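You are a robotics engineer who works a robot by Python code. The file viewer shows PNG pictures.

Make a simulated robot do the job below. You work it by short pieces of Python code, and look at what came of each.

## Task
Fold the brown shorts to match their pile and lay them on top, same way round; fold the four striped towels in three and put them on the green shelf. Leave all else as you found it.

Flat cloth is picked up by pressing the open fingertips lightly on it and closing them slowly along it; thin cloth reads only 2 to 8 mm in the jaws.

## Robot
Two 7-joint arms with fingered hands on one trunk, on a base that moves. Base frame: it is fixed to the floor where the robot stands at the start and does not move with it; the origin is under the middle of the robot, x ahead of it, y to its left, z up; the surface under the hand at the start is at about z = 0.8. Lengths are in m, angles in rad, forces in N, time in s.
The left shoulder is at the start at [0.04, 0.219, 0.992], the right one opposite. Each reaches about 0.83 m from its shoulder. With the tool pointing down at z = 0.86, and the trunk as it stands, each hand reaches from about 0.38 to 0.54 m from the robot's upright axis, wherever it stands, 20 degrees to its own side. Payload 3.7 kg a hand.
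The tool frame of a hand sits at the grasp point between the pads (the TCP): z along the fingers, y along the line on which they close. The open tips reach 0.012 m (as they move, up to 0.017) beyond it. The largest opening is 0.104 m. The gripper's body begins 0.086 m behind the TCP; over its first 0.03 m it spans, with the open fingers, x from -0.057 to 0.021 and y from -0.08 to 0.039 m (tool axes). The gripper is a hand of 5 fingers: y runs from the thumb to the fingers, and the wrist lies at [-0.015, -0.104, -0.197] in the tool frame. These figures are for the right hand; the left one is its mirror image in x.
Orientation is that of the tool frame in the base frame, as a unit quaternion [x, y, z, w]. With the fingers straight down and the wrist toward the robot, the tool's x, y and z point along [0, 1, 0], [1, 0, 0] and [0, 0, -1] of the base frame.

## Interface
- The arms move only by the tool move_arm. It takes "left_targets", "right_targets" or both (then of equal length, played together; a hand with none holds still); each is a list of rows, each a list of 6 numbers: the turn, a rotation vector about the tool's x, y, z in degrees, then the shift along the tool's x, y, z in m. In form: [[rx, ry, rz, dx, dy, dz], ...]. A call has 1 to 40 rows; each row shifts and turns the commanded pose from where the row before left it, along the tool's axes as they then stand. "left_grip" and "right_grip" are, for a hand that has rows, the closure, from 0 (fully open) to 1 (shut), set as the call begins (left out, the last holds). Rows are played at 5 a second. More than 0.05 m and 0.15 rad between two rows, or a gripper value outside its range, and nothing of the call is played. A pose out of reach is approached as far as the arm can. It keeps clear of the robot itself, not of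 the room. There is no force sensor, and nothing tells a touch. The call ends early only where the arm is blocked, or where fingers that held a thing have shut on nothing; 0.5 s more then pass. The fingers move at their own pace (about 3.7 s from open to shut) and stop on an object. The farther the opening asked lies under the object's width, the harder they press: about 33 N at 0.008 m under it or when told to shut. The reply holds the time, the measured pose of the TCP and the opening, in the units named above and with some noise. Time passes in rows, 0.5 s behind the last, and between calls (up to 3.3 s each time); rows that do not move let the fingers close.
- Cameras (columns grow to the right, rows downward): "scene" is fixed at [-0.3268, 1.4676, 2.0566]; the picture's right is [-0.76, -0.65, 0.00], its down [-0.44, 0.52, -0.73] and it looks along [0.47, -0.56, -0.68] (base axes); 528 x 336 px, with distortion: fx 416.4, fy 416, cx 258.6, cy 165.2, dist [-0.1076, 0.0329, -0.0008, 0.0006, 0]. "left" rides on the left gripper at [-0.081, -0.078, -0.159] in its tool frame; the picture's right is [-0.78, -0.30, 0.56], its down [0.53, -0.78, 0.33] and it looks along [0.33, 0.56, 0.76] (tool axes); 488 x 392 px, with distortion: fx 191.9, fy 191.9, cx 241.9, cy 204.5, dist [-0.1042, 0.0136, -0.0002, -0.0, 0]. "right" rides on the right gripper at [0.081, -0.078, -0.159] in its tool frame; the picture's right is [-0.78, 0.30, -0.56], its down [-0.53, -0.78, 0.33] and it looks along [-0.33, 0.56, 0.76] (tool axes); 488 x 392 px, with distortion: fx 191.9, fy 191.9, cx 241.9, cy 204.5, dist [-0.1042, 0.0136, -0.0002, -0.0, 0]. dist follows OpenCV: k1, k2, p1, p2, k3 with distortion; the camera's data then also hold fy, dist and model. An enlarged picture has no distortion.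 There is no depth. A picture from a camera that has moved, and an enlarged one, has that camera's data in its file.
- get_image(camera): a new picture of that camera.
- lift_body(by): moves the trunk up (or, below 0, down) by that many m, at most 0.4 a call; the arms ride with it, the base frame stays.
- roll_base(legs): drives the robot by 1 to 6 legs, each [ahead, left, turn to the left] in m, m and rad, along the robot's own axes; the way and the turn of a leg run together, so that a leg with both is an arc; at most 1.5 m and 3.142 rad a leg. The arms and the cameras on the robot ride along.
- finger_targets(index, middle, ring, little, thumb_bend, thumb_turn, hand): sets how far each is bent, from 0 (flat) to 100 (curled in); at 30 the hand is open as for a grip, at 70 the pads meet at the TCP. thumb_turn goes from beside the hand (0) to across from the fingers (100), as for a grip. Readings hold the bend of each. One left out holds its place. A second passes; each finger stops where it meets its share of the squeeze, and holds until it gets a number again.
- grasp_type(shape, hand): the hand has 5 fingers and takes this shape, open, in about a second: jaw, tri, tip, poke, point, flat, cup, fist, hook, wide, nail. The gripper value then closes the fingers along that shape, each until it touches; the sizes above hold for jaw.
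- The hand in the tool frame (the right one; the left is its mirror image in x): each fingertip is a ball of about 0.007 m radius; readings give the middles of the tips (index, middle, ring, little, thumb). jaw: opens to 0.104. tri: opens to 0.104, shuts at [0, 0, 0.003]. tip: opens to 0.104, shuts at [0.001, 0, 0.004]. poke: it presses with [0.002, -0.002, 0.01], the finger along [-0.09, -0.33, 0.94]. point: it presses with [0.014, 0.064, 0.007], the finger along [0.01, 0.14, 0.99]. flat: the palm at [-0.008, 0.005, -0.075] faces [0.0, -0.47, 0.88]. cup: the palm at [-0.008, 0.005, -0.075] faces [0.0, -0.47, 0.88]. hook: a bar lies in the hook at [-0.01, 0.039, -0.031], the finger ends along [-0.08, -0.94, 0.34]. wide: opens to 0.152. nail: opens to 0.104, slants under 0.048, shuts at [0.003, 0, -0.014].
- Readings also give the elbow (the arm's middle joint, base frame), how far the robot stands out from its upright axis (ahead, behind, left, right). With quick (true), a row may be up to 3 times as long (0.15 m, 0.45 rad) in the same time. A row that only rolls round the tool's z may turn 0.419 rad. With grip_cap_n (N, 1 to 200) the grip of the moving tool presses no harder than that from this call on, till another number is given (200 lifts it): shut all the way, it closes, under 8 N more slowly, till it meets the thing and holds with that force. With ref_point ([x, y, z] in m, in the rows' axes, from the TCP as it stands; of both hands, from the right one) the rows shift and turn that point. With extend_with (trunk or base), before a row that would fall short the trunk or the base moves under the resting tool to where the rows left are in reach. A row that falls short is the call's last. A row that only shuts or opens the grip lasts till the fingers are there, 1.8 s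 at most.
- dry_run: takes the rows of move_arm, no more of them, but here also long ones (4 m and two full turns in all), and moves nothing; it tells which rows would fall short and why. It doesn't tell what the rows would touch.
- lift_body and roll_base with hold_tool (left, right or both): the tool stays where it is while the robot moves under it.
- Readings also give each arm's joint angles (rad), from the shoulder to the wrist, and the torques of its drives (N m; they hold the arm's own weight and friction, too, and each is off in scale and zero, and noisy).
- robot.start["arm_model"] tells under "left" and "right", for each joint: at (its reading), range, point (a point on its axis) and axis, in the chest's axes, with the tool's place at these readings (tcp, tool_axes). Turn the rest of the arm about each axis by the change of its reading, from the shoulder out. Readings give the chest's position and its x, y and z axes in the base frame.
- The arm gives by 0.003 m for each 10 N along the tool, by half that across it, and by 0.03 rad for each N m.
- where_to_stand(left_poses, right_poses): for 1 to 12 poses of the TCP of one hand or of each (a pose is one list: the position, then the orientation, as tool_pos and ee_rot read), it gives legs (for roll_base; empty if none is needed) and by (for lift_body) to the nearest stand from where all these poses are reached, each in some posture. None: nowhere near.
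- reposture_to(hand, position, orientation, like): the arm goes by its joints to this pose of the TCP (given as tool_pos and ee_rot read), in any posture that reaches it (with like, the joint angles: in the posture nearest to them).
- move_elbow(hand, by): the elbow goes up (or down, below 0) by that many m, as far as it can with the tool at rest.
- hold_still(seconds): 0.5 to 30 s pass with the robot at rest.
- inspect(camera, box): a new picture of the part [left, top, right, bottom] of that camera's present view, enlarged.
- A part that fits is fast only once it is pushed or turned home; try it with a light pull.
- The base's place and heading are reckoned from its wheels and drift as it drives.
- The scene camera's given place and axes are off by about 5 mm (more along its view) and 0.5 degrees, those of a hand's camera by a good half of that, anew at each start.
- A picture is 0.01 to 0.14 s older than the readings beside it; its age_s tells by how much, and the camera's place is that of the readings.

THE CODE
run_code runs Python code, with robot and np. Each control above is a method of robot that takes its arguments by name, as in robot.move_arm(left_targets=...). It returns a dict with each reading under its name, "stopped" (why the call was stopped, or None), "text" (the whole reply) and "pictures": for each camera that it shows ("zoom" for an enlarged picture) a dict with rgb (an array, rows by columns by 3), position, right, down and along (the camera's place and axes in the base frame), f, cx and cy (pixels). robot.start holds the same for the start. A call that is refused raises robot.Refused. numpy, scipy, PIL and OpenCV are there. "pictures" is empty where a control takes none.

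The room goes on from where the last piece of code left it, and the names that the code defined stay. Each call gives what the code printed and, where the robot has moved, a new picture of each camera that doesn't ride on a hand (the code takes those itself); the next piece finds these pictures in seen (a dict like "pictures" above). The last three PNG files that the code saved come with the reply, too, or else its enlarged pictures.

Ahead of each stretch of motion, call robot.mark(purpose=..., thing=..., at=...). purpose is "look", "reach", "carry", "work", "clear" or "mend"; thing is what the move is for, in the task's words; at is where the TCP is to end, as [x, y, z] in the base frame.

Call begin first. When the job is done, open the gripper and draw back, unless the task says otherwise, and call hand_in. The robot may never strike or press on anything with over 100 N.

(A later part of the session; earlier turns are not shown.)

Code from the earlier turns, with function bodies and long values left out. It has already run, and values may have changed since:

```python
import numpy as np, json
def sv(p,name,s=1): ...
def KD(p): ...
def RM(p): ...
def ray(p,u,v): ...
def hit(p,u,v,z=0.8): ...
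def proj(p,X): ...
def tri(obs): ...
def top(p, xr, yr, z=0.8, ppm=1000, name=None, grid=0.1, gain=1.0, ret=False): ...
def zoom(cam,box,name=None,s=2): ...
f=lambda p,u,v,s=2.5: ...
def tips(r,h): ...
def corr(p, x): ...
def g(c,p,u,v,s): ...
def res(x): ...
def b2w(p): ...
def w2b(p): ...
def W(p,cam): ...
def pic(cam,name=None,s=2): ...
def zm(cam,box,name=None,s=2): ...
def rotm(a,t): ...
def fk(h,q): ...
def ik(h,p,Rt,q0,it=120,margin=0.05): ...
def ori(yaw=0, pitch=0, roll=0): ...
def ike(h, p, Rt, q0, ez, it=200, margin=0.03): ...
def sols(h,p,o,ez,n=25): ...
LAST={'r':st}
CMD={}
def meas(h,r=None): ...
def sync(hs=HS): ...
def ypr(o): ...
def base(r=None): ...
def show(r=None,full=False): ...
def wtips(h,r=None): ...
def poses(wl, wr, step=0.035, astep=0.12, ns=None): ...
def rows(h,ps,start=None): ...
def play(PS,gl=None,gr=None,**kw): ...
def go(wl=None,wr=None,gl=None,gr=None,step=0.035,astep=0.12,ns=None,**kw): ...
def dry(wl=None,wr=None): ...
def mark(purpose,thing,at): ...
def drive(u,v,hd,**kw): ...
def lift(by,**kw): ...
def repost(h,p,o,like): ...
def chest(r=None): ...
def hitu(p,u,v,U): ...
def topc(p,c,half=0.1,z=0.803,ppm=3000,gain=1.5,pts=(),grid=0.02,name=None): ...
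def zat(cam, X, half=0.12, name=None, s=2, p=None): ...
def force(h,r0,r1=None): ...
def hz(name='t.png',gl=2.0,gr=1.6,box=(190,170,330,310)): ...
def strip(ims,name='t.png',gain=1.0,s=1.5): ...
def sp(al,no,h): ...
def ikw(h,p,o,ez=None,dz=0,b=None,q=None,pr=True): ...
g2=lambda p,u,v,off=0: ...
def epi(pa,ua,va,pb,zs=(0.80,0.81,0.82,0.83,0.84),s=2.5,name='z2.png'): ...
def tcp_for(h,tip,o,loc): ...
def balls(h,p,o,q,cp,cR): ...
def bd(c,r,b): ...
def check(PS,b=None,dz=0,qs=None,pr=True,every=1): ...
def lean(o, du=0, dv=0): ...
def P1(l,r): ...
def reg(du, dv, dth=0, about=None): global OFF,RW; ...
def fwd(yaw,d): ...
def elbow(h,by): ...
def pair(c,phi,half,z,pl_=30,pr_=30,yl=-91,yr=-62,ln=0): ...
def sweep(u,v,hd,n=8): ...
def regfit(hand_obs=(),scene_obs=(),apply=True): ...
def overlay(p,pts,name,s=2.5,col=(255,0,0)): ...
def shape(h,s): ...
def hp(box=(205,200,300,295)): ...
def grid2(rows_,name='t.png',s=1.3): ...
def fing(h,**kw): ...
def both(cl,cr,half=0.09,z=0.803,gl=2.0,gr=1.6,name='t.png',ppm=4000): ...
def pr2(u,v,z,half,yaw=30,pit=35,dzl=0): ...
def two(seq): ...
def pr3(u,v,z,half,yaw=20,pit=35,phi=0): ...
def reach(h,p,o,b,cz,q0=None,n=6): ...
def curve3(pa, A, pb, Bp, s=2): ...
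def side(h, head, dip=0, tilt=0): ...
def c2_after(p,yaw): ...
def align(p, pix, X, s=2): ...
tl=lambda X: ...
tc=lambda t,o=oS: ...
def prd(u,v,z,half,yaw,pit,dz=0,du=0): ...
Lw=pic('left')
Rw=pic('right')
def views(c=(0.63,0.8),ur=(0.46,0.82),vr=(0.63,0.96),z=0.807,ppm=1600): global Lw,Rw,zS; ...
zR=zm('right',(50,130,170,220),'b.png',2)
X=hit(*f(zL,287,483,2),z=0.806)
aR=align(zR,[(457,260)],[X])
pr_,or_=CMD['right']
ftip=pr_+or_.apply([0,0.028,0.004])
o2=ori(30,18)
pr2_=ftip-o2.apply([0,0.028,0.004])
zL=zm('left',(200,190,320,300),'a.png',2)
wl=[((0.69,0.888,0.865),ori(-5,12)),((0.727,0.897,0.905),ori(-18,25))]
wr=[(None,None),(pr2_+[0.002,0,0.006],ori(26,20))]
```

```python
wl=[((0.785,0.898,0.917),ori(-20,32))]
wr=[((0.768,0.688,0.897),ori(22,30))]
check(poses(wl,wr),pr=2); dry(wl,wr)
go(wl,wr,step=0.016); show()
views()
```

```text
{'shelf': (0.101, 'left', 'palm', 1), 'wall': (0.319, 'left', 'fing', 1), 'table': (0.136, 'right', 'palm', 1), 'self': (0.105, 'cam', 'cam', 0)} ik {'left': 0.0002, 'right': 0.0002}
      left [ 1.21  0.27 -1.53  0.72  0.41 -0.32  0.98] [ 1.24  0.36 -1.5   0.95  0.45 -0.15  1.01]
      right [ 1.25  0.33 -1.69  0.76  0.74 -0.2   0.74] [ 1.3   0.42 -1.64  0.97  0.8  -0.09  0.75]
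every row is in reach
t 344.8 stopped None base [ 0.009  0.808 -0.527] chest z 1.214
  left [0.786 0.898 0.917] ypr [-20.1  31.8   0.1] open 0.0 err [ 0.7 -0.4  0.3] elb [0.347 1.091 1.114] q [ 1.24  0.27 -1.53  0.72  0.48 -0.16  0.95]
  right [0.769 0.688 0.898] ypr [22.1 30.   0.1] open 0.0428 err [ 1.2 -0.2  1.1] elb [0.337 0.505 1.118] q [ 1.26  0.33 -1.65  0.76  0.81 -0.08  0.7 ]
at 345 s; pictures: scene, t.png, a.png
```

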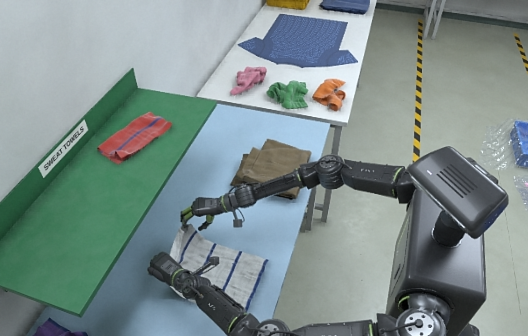

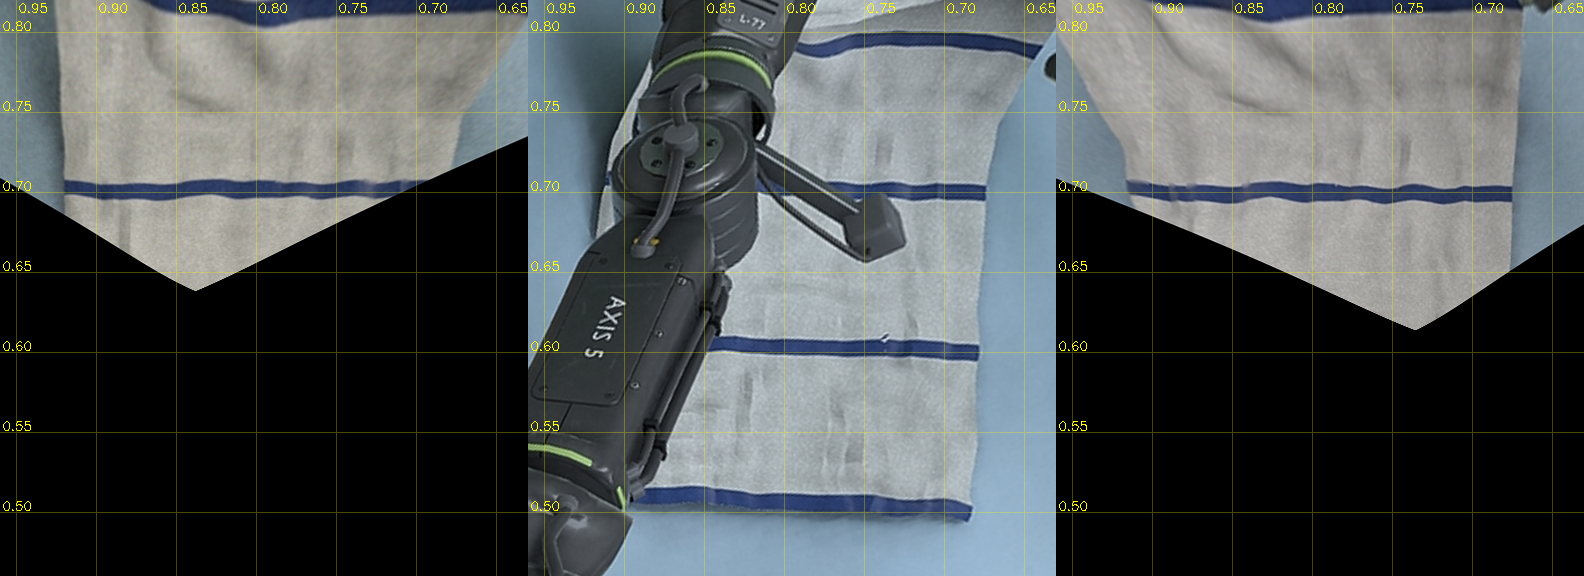

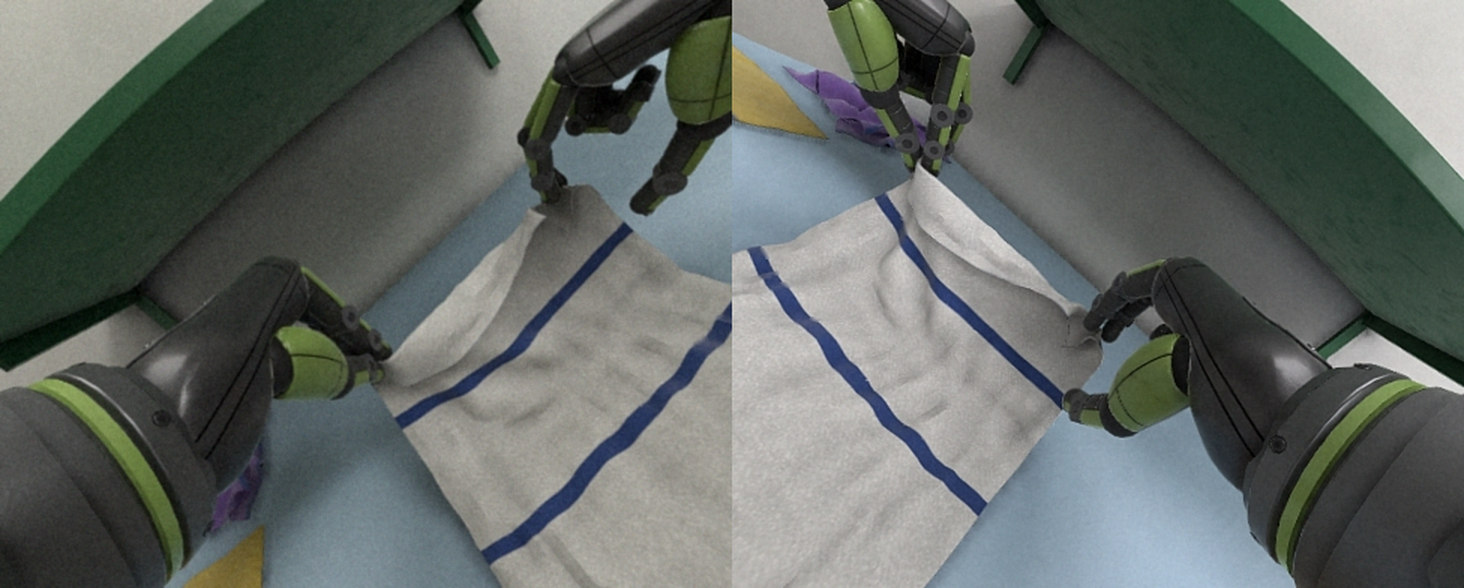

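```python
a=tri([g2(Lw,401,422),g2(Rw,880,196,732)]); b=tri([g2(Lw,629,228),g2(Rw,1064,404,732)])
print(a,b)
tl_=tri([g2(Lw,385,357),g2(Rw,925,168,732)]); tr_=tri([g2(Lw,550,195),g2(Rw,1090,325,732)])
print(tl_,tr_, np.linalg.norm(tl_[0]-a[0]), np.linalg.norm(tr_[0]-b[0]))
print(wtips('left').round(3),wtips('right').round(3))
```

```text
(array([0.785, 0.911, 0.858]), [0.0003925032225739751, 0.00039250322257431796]) (array([0.774, 0.678, 0.849]), [0.0008936112314331513, 0.0008936112314329512])
(array([0.791, 0.886, 0.905]), [0.0012215645405379493, 0.0012215645405378578]) (array([0.805, 0.704, 0.9  ]), [0.002721950411588294, 0.002721950411588376]) 0.053509765560177475 0.06537198510509998
[[0.785 0.886 0.914]
 [0.794 0.903 0.914]
 [0.758 0.934 0.971]
 [0.76  0.947 0.976]
 [0.782 0.9   0.91 ]] [[0.791 0.706 0.908]
 [0.797 0.689 0.908]
 [0.747 0.651 0.943]
 [0.747 0.639 0.949]
 [0.747 0.679 0.882]]
at 345 s; pictures: none, as the robot has not moved
```

```python
def rt(tip,o): return (np.array(tip)-o.apply([0,0.028,0.004]),o)
wl=[((0.745,0.898,0.893),ori(-20,32)),((0.705,0.898,0.858),ori(-20,30)),((0.674,0.898,0.828),ori(-20,27))]
wr=[rt((0.748,0.700,0.890),ori(20,26)),rt((0.706,0.700,0.857),ori(18,18)),rt((0.673,0.700,0.828),ori(16,9))]
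check(poses(wl,wr),pr=2)
mark('work','white striped towel',wl[-1][0])
go(wl,wr,step=0.016); show()
print(LAST['r']['left_bend'],LAST['r']['right_bend'])
views()
```

```text
{'shelf': (0.122, 'left', 'palm', 0), 'wall': (0.339, 'left', 'fing', 0), 'table': (0.07, 'left', 'palm', 5), 'self': (0.079, 'cam', 'cam', 5)} ik {'left': 0.0003, 'right': 0.0002}
      left [ 0.86  0.33 -1.37  0.87  0.06 -0.43  0.97] [ 1.14  0.46 -1.22  1.22  0.32 -0.24  1.04]
      right [ 1.04  0.4  -1.41  0.93  0.49 -0.71  0.7 ] [ 1.14  0.49 -1.33  1.27  0.61 -0.25  0.79]
t 348.1 stopped None base [ 0.009  0.808 -0.527] chest z 1.2134
  left [0.674 0.898 0.828] ypr [-20.2  27.1   0. ] open 0.0 err [ 0.1  0.2 -0.1] elb [0.281 1.151 1.031] q [ 0.87  0.46 -1.23  1.22  0.06 -0.43  1.05]
  right [0.646 0.693 0.828] ypr [15.9  9.1  0. ] open 0.0426 err [0.4 1.1 0.1] elb [0.301 0.457 1.077] q [ 1.07  0.49 -1.41  1.27  0.61 -0.7   0.81]
[70.0, 71.0, 100.0, 100.0, 70.0, 100.0] [54.0, 54.0, 95.0, 96.0, 54.0, 100.0]
at 348 s; pictures: scene, t.png, a.png
```

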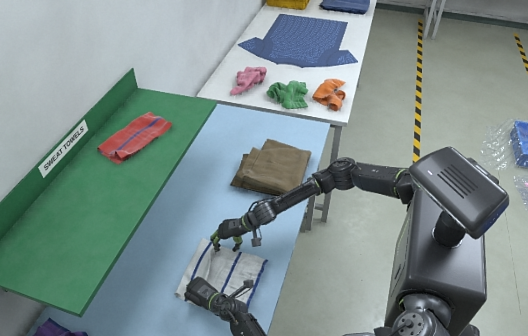

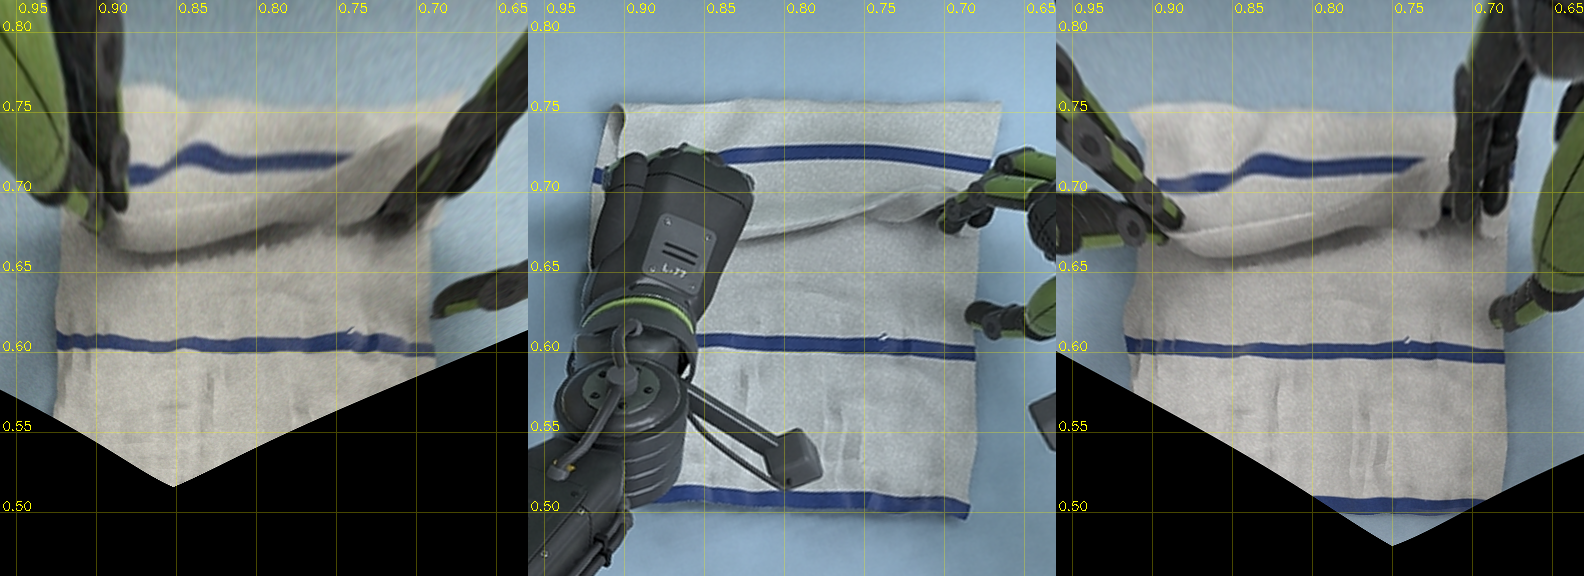

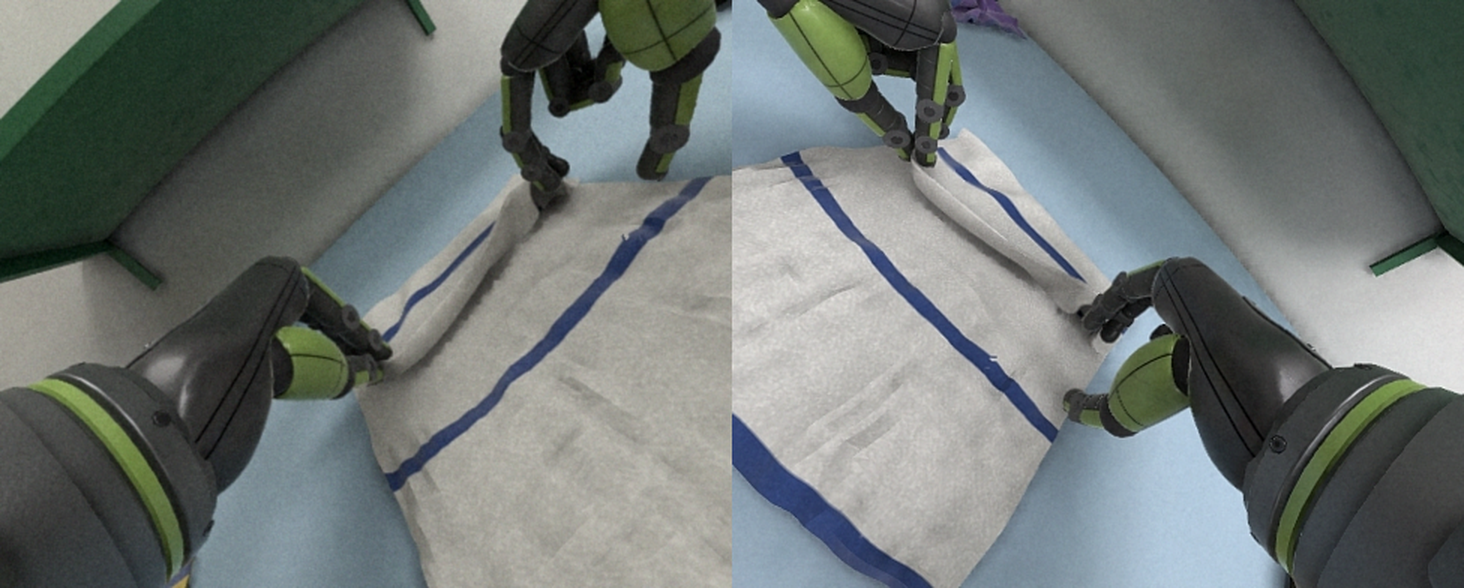

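```python
zL=zm('left',(225,100,400,280),'a.png',2)
zR=zm('right',(100,70,270,250),'b.png',2)
zS=zm('scene',(170,230,240,305),'t.png',2)
```

```text
at 348 s; pictures: a.png, b.png, t.png
```

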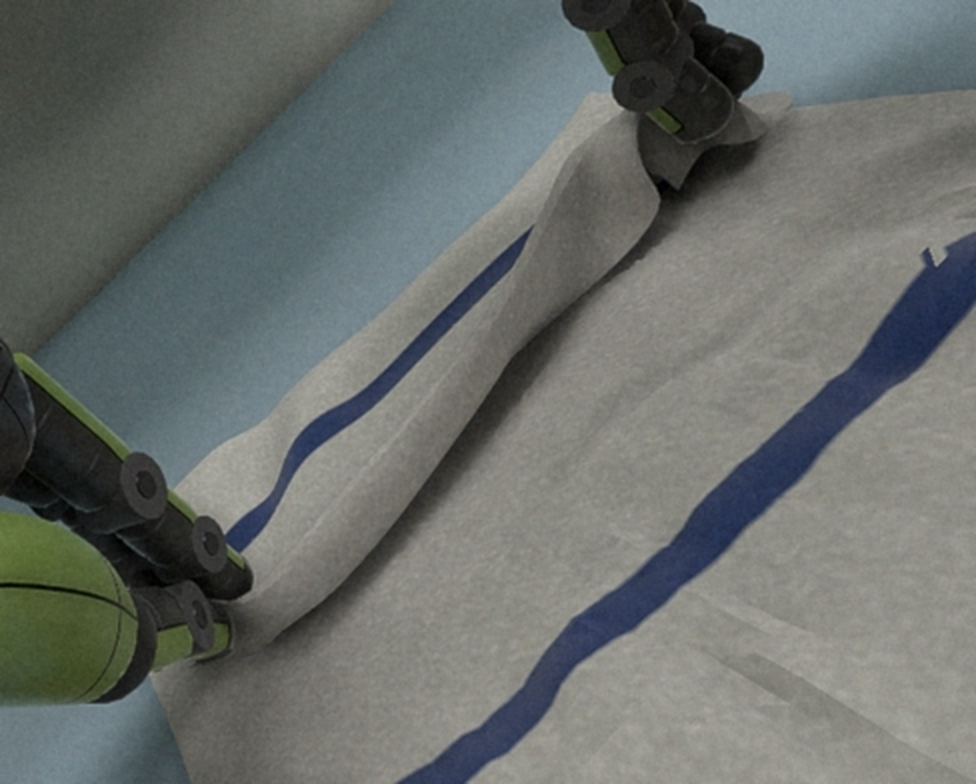

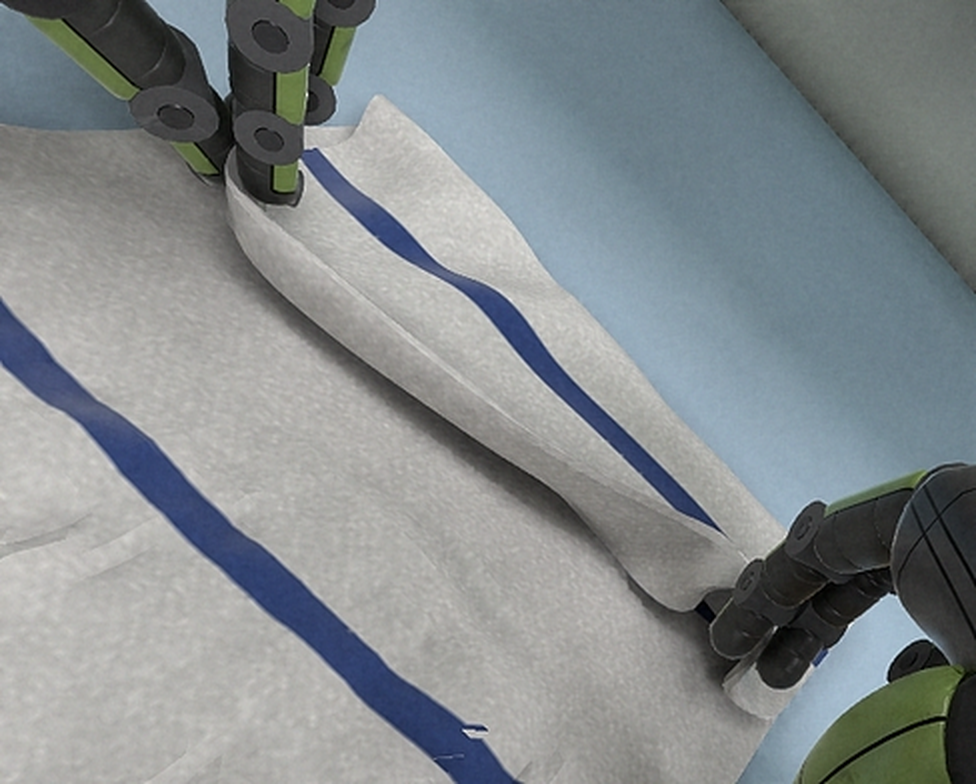

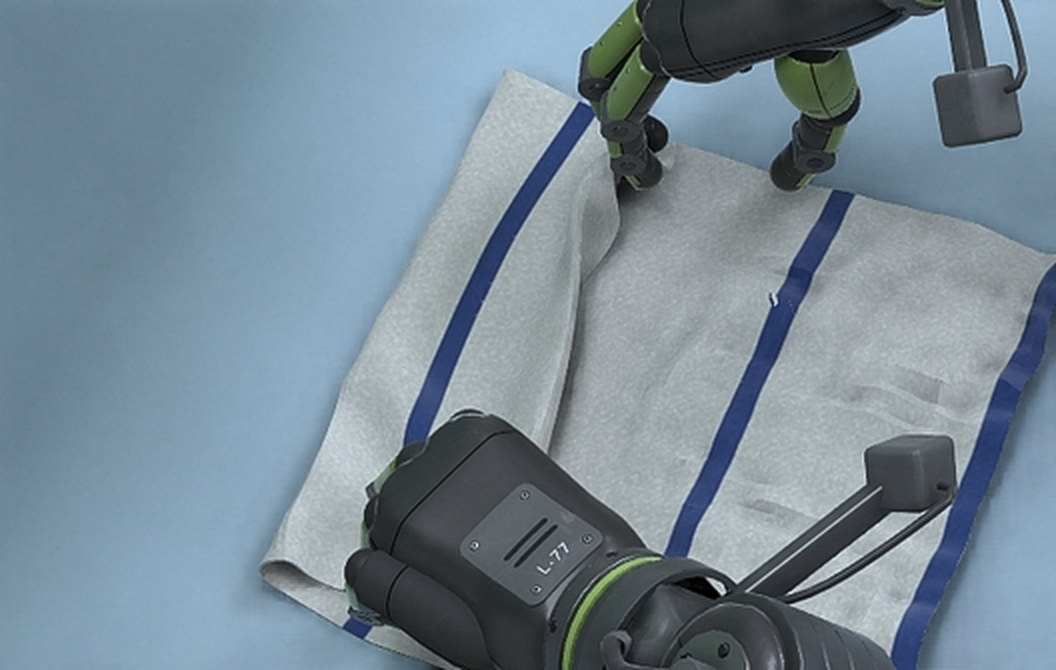

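```python
wl=[((0.668,0.899,0.834),ori(-18,-4)),((0.678,0.899,0.823),ori(-18,-4))]
wr=[rt((0.668,0.700,0.832),ori(18,0)),rt((0.678,0.700,0.824),ori(18,-1))]
check(poses(wl,wr),pr=2); dry(wl,wr)
```

```text
{'shelf': (0.184, 'left', 'wrist', 5), 'wall': (0.397, 'left', 'fing', 5), 'table': (0.075, 'left', 'palm', 5), 'self': (0.044, 'cam', 'cam', 5)} ik {'left': 0.0002, 'right': 0.0001}
      left [ 0.99  0.23 -1.58  0.78  0.3  -0.77  0.39] [ 1.26  0.46 -1.37  1.21  1.18 -0.49  0.98]
      right [ 1.09  0.4  -1.45  1.07  0.67 -0.8   0.52] [ 1.17  0.48 -1.43  1.25  0.96 -0.71  0.76]
every row is in reach
at 348 s; pictures: scene
```

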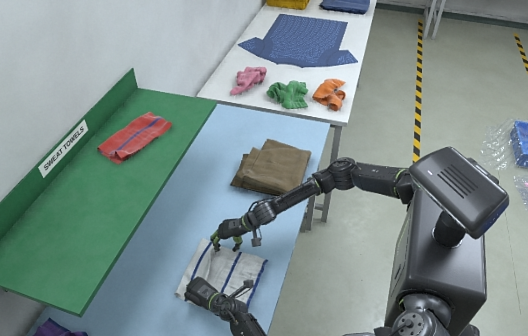

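```python
go(wl,wr,ns=[5,2])
mark('clear','white striped towel',(0.68,0.9,0.86))
fing('left',thumb_bend=52,middle=62,index=71)
fing('right',index=45,middle=60)
wl=[((0.682,0.90,0.85),ori(-18,0))]
wr=[(CMD['right'][0]+[0.004,0,0.027],None)]
go(wl,wr,ns=[4]); show()
zL=zm('left',(225,100,400,300),'a.png',2)
zR=zm('right',(100,70,270,280),'b.png',2)
zS=zm('scene',(170,230,240,305),'t.png',2)
```

```text
t 353.3 stopped None base [ 0.009  0.808 -0.527] chest z 1.2138
  left [0.682 0.9   0.85 ] ypr [-18.2   0.    0.2] open 0.0224 err [ 0.3 -0.2 -0.3] elb [0.347 1.104 1.122] q [ 1.26  0.31 -1.56  0.93  1.07 -0.74  0.5 ]
  right [0.656 0.693 0.857] ypr [18.1 -0.8  0. ] open 0.054 err [1.  1.2 1.1] elb [0.325 0.478 1.109] q [ 1.2   0.42 -1.42  1.12  0.97 -0.84  0.51]
at 353 s; pictures: scene, a.png, b.png, t.png
```

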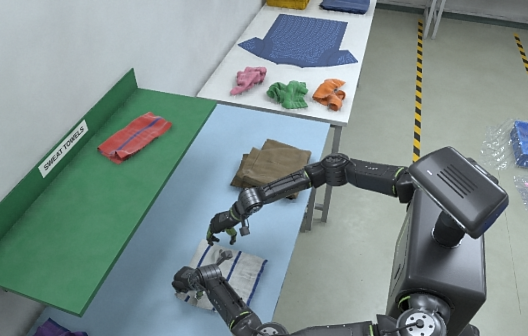

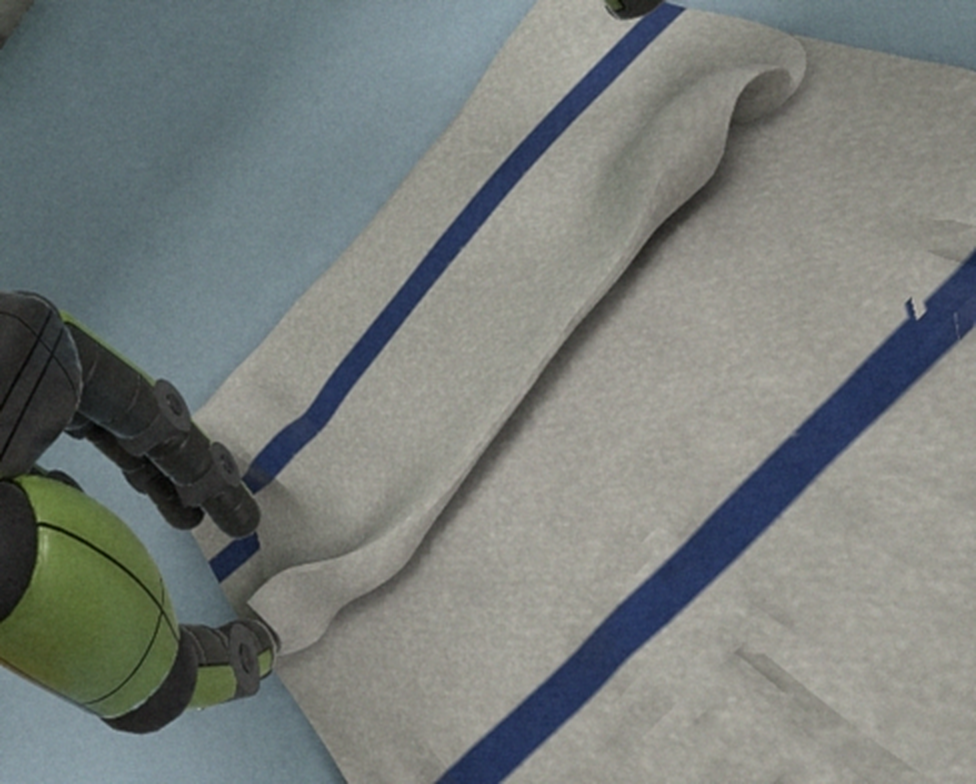

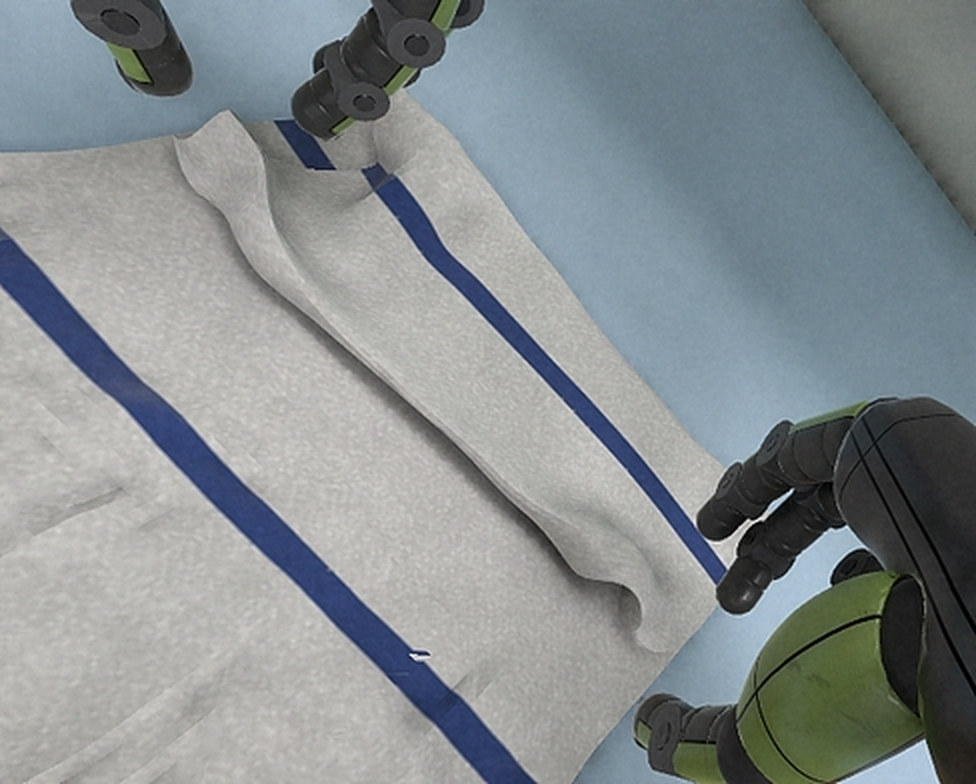

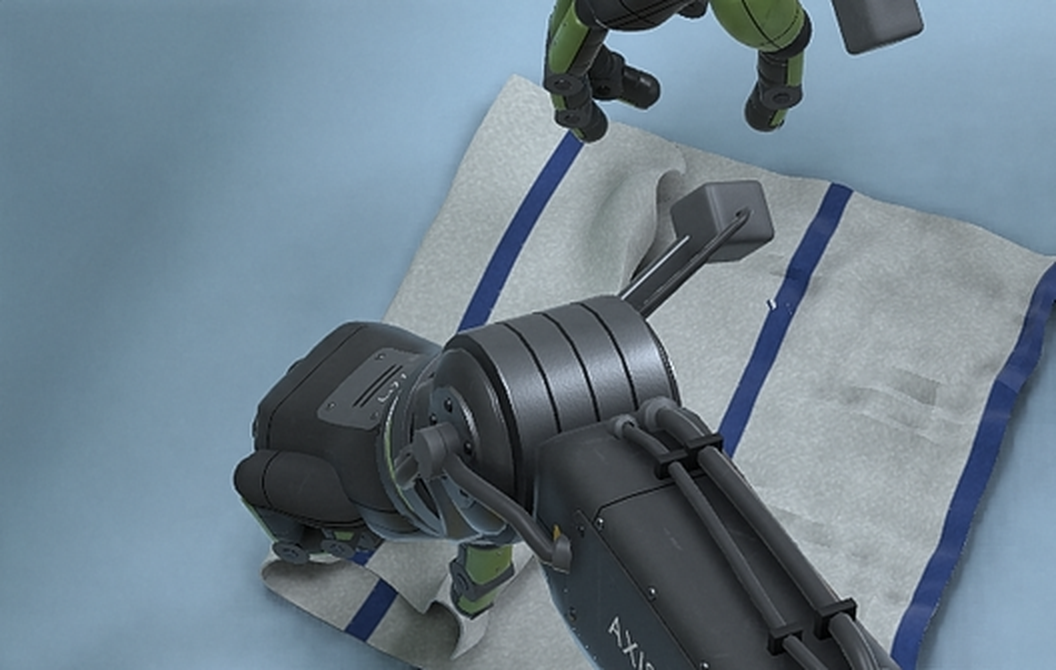

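```python
mark('reach','white striped towel',(0.745,0.897,0.811))
b=base(); drive(0.095,b[1],0); show()
wl=[((0.745,0.898,0.853),ori(-12,-1.2))]; wr=[((0.742,0.697,0.853),ori(12,-1.2))]
check(poses(wl,wr),pr=2)
```

```text
t 355.1 stopped None base [0.097 0.811 0.046] chest z 1.2136
  left [0.768 0.906 0.849] ypr [-17.7  -0.1   0.1] open 0.0224 err [0. 0. 0.] elb [0.43  1.108 1.122] q [ 1.26  0.31 -1.56  0.94  1.07 -0.74  0.5 ]
  right [0.744 0.698 0.856] ypr [18.4 -0.8  0.1] open 0.054 err [0. 0. 0.] elb [0.414 0.481 1.109] q [ 1.2   0.42 -1.42  1.12  0.97 -0.84  0.51]
   {'shelf': (0.125, 'left', 'wrist', 0), 'wall': (0.334, 'left', 'fing', 0), 'table': (0.105, 'right', 'palm', 0), 'self': (0.012, 'cam', 'cam', 0)} ik {'left': 0.0001, 'right': 0.0}
      left [ 1.27  0.35 -1.59  1.09  0.94 -0.84  0.77] [ 1.27  0.35 -1.59  1.09  0.94 -0.84  0.77]
      right [ 1.19  0.4  -1.43  1.13  0.87 -0.89  0.68] [ 1.19  0.4  -1.43  1.13  0.87 -0.89  0.68]
at 355 s; pictures: scene
```

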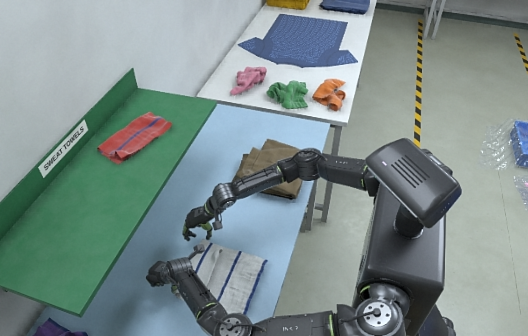

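```python
wl=[((0.748,0.900,0.850),ori(-15,-1.2))]; wr=[((0.744,0.697,0.850),ori(15,-1.2))]
check(poses(wl,wr))
go(wl,wr,gl=0.7,gr=0.7,ns=[5]); show(); print(LAST['r']['left_bend'],LAST['r']['right_bend'])
both((0.735,0.885),(0.735,0.71),half=0.075,z=0.809,gl=1.3,gr=1.0,ppm=4600)
zS=zm('scene',(160,230,230,305),'a.png',2)
```

```text
{'shelf': (0.121, 'left', 'wrist', 0), 'wall': (0.33, 'left', 'fing', 0), 'table': (0.102, 'right', 'palm', 0), 'self': (0.025, 'cam', 'cam', 0)} ik {'left': 0.0, 'right': 0.0}
t 356.6 stopped None base [0.097 0.811 0.046] chest z 1.2137
  left [0.748 0.901 0.85 ] ypr [-14.8  -0.9   0.1] open 0.0314 err [-0.4  0.8  0. ] elb [0.427 1.119 1.122] q [ 1.26  0.35 -1.57  1.07  0.96 -0.81  0.68]
  right [0.744 0.697 0.85 ] ypr [15.1 -1.1  0.2] open 0.0319 err [-0.4  0.3  0.2] elb [0.414 0.485 1.105] q [ 1.19  0.4  -1.42  1.11  0.92 -0.85  0.59]
[58.0, 58.0, 95.0, 96.0, 58.0, 100.0] [58.0, 58.0, 95.0, 96.0, 58.0, 100.0]
at 357 s; pictures: scene, t.png, a.png
```

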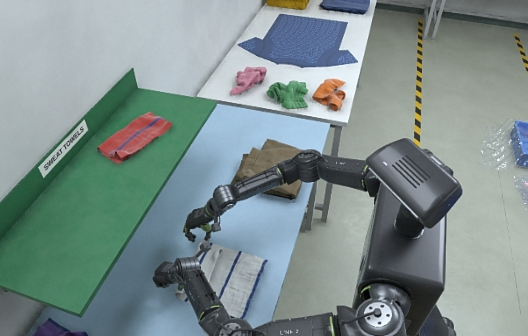

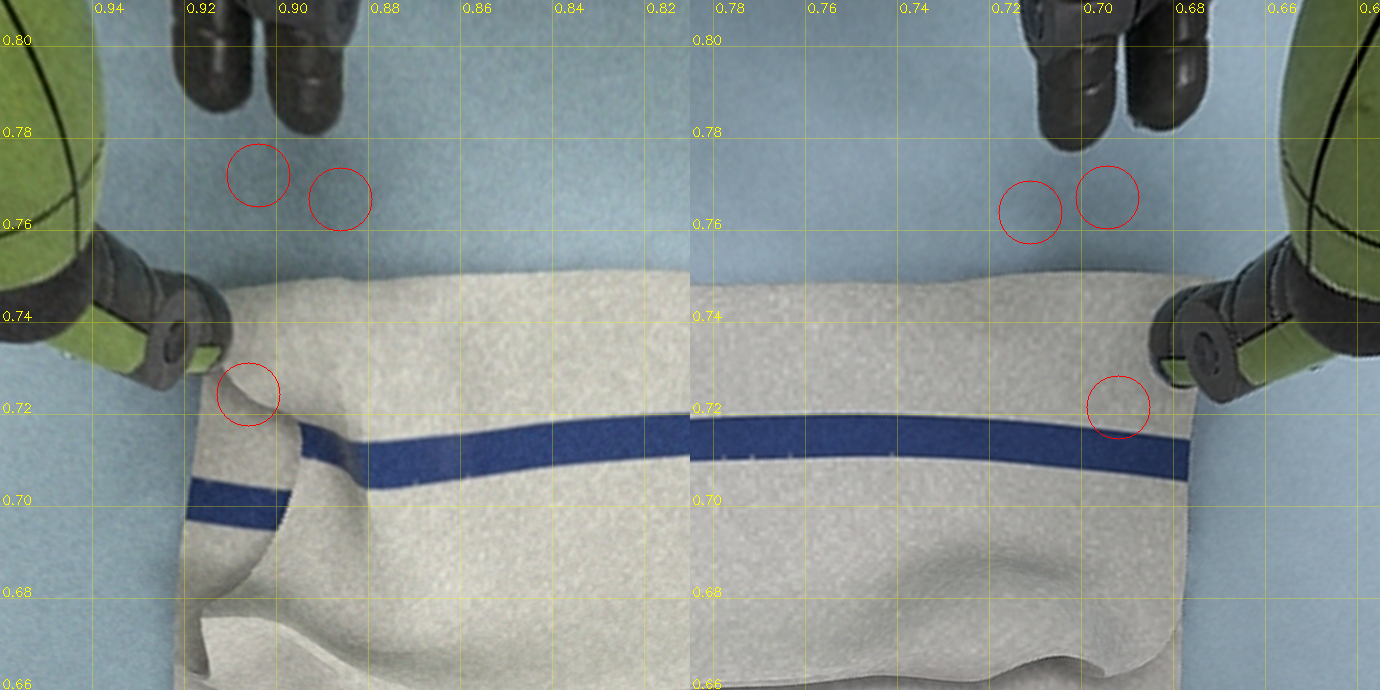

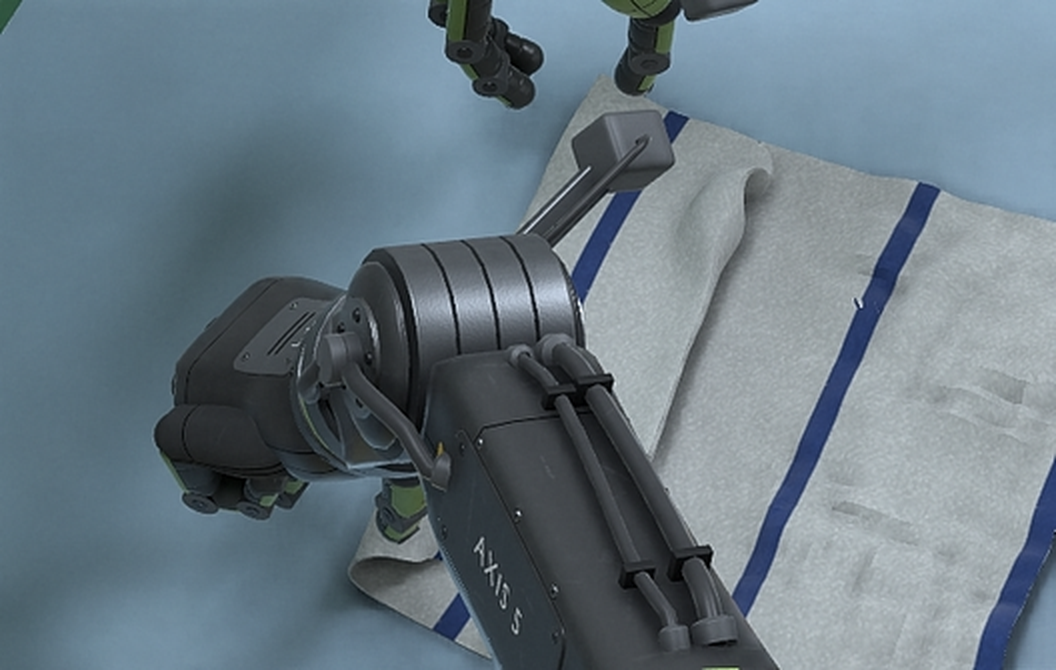

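```python
wl=[((0.739,0.888,0.828),ori(-18,-1.2)),((0.739,0.888,0.8115),None)]
wr=[((0.741,0.693,0.828),ori(17,-1.2)),((0.741,0.693,0.8115),None)]
check(poses(wl,wr))
r0=LAST['r']
go(wl,wr,ns=[3,3]); show(); print(force('left',r0).round(1),force('right',r0).round(1))
hz(gl=1.3,gr=1.0)
```

```text
{'shelf': (0.136, 'right', 'wrist', 0), 'wall': (0.336, 'right', 'fing', 1), 'table': (0.063, 'left', 'palm', 1), 'self': (0.026, 'cam', 'cam', 1)} ik {'left': 0.0001, 'right': 0.0001}
t 358.2 stopped None base [0.097 0.811 0.046] chest z 1.2134
  left [0.739 0.888 0.815] ypr [-18.1  -1.    0.1] open 0.0316 err [-0.  -0.2  3.6] elb [0.424 1.106 1.102] q [ 1.2   0.3  -1.57  1.    0.96 -0.74  0.62]
  right [0.74  0.693 0.814] ypr [17.2 -1.1 -0.1] open 0.0322 err [-0.8  0.2  2.9] elb [0.41  0.492 1.089] q [ 1.13  0.38 -1.43  1.03  0.93 -0.77  0.51]
[-0.2  0.4  4.4] [0.6 0.  3.3]
at 358 s; pictures: scene, t.png
```

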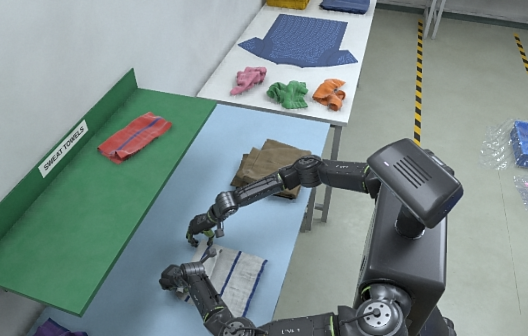

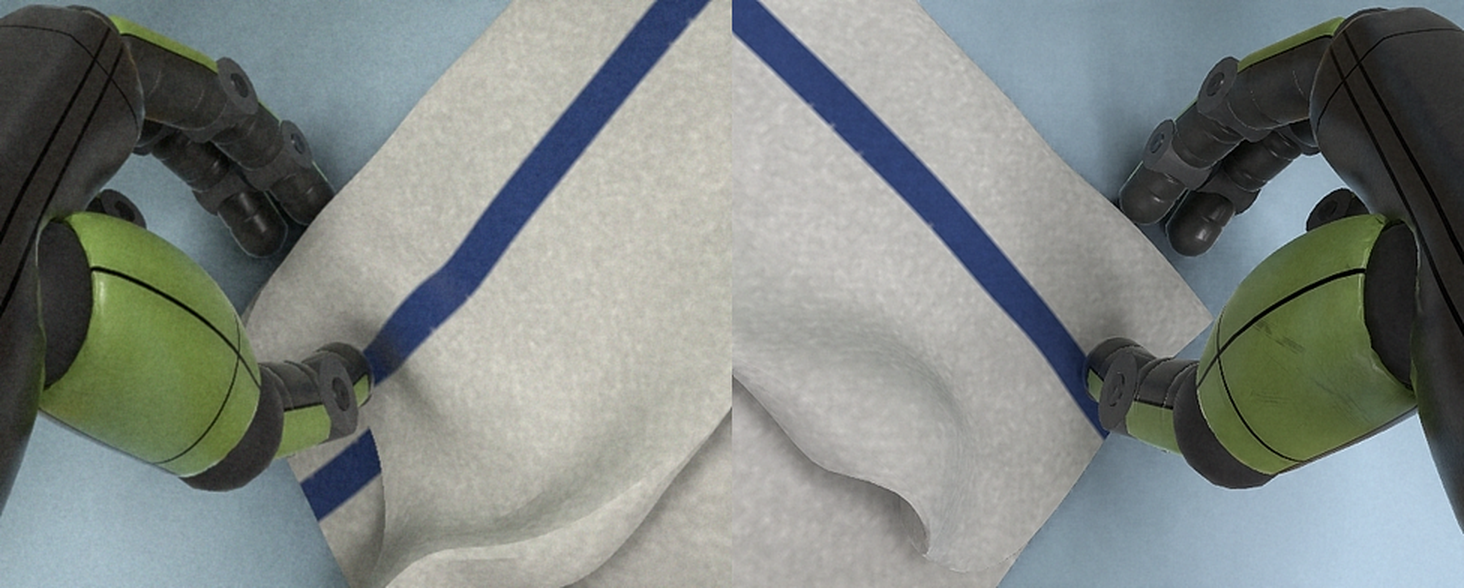

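```python
go([(None,None)],[(None,None)],gl=1.0,gr=1.0,ns=[7]); show()
V2=0.7905
mark('carry','white striped towel',(0.66,V2+0.1,1.44))
wl,wr=two([pr3(0.727,V2,0.865,0.0985,19,8)])
go(wl,wr,ns=[4]); show()
hz(gl=1.3,gr=1.0)
```

```text
t 361.7 stopped None base [0.097 0.811 0.046] chest z 1.2133
  left [0.739 0.886 0.815] ypr [-18.2  -0.9  -0. ] open 0.0 err [ 0.4 -1.7  3.8] elb [0.424 1.105 1.102] q [ 1.2   0.3  -1.57  1.    0.96 -0.73  0.62]
  right [0.741 0.693 0.815] ypr [17.2 -1.   0. ] open 0.0 err [0.1 0.4 3.1] elb [0.41  0.492 1.089] q [ 1.13  0.38 -1.43  1.03  0.93 -0.77  0.51]
t 363.1 stopped None base [0.097 0.811 0.046] chest z 1.2135
  left [0.726 0.889 0.865] ypr [-18.9   8.3   0. ] open 0.0 err [-0.5 -0.2  0.2] elb [0.411 1.156 1.115] q [ 1.22  0.47 -1.56  1.34  0.7  -0.75  0.89]
  right [0.726 0.693 0.865] ypr [19.  8.  0.] open 0.0 err [-0.6  0.8  0.1] elb [0.39  0.442 1.098] q [ 1.13  0.56 -1.41  1.37  0.73 -0.76  0.71]
at 363 s; pictures: scene, t.png
```

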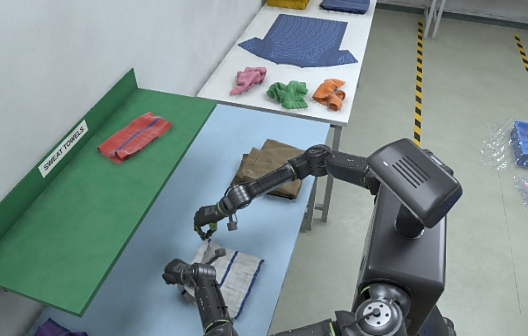

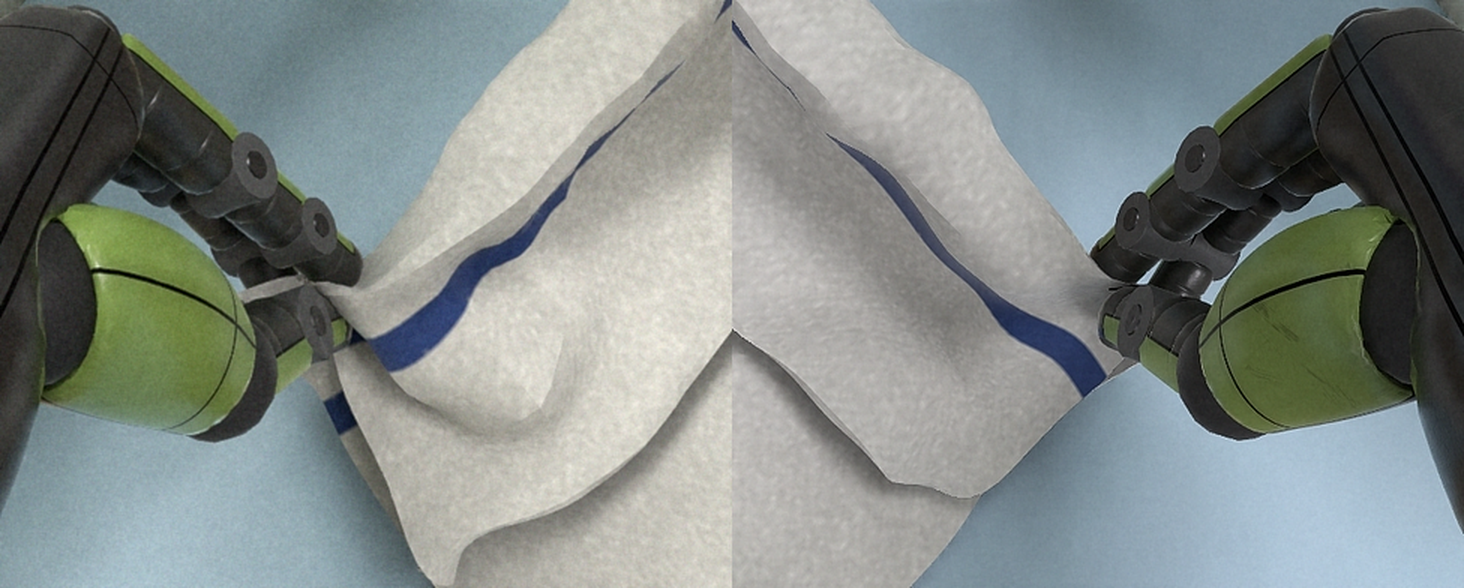

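```python
seq=[pr3(0.675,V2,0.98,0.0995,22,22),pr3(0.655,V2,1.11,0.1,24,38),pr3(0.665,V2,1.29,0.1,24,54),pr3(0.70,V2,1.43,0.1,22,62)]
wl,wr=two(seq); PS=poses(wl,wr,step=0.03); check(PS,pr=2); dry(wl,wr)
mark('carry','white striped towel',wl[-1][0])
play(PS); show()
Lw=pic('left'); Rw=pic('right')
strip([Lw['rgb'],Rw['rgb']],'a.png',1.2)
```

```text
{'shelf': (0.106, 'left', 'fing', 6), 'wall': (0.369, 'right', 'fing', 0), 'table': (0.138, 'left', 'palm', 0), 'self': (0.059, 'cam', 'cam', 0)} ik {'left': 0.0, 'right': 0.0}
      left [ 1.23  0.53 -1.54  1.46  0.35 -0.9   0.94] [ 1.79  0.86 -1.12  2.12  0.64 -0.77  1.17]
      right [ 1.13  0.61 -1.39  1.48  0.44 -0.85  0.77] [ 1.69  0.94 -0.98  2.12  0.67 -0.78  1.01]
every row is in reach
t 368.0 stopped None base [0.097 0.811 0.046] chest z 1.2134
  left [0.699 0.891 1.43 ] ypr [-22.   62.1   0.1] open 0.0 err [-1.   0.2  0.2] elb [0.387 1.215 1.279] q [ 1.79  0.68 -1.12  1.76  0.59 -0.85  1.  ]
  right [0.699 0.692 1.43 ] ypr [22.3 61.8 -0.1] open 0.0 err [-1.2  1.2  0.1] elb [0.378 0.391 1.254] q [ 1.69  0.74 -0.97  1.76  0.68 -0.83  0.83]
at 368 s; pictures: scene, a.png
```

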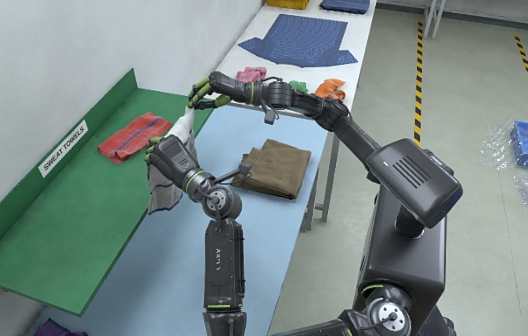

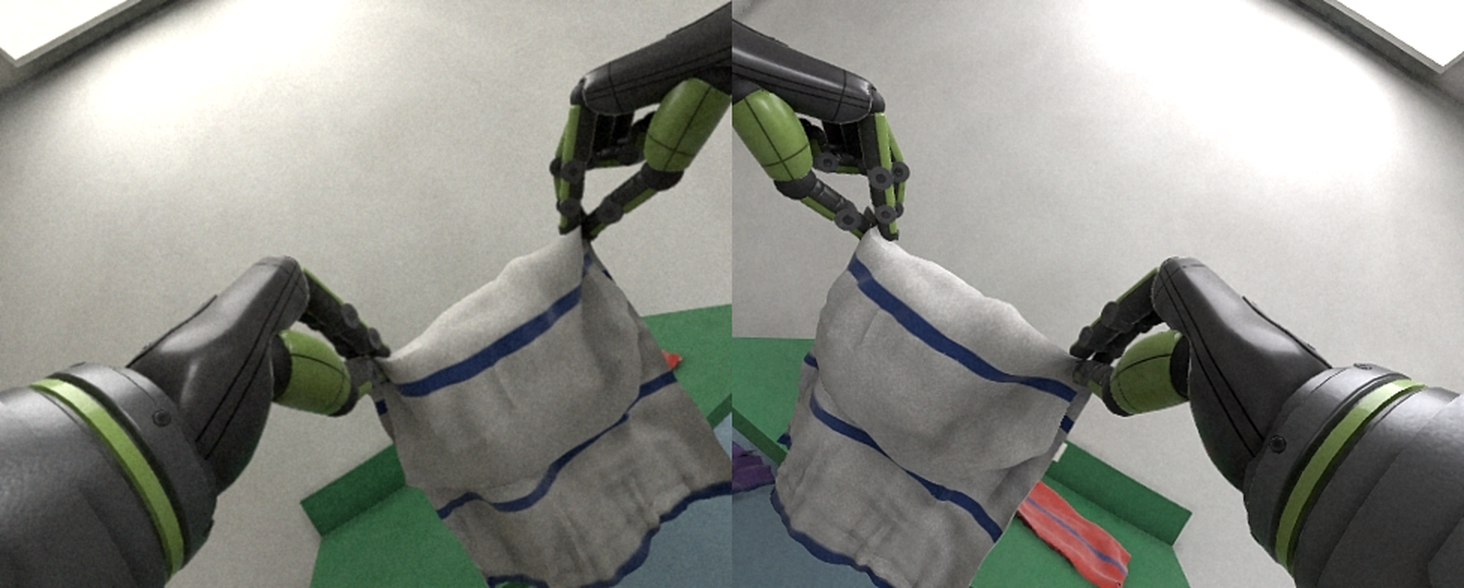

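```python
for nm,a,b in [('L s1',(438,515),(782,440)),('R s1',(674,375),(998,538)),('L s3',(393,392),(852,266)),('R s3',(585,262),(1076,396))]:
    X,e=tri([g2(Lw,*a),g2(Rw,*b,732)]); print(nm,X.round(3),round(e[0],4))
sweep(0.312,0.885,0)
mark('carry','white striped towel',(0.915,0.965,1.43))
drive(0.312,0.885,0); show()
Lw=pic('left'); Rw=pic('right')
strip([Lw['rgb'],Rw['rgb']],'a.png',1.2)
zS=zm('scene',(20,110,200,270),'b.png',2)
```

```text
L s1 [0.757 0.898 1.247] 0.0352
R s1 [0.727 0.68  1.277] 0.0018
L s3 [0.705 0.884 1.396] 0.0062
R s3 [0.736 0.686 1.398] 0.0004
   {'shelf': (0.19, 'right', 'elbow', 1.0), 'wall': (0.205, 'left', 'tips', 1.0), 'table': (0.374, 'right', 'ua2', 1.0), 'chest': (np.float64(0.013), 1.0)}
t 370.6 stopped None base [ 0.319  0.881 -0.355] chest z 1.2133
  left [0.924 0.963 1.429] ypr [-21.9  62.   -0.1] open 0.0 err [0. 0. 0.] elb [0.612 1.288 1.278] q [ 1.79  0.68 -1.12  1.76  0.58 -0.85  1.  ]
  right [0.924 0.764 1.429] ypr [22.4 61.8 -0.3] open 0.0 err [0. 0. 0.] elb [0.603 0.463 1.254] q [ 1.69  0.74 -0.97  1.76  0.68 -0.83  0.83]
at 371 s; pictures: scene, a.png, b.png
```

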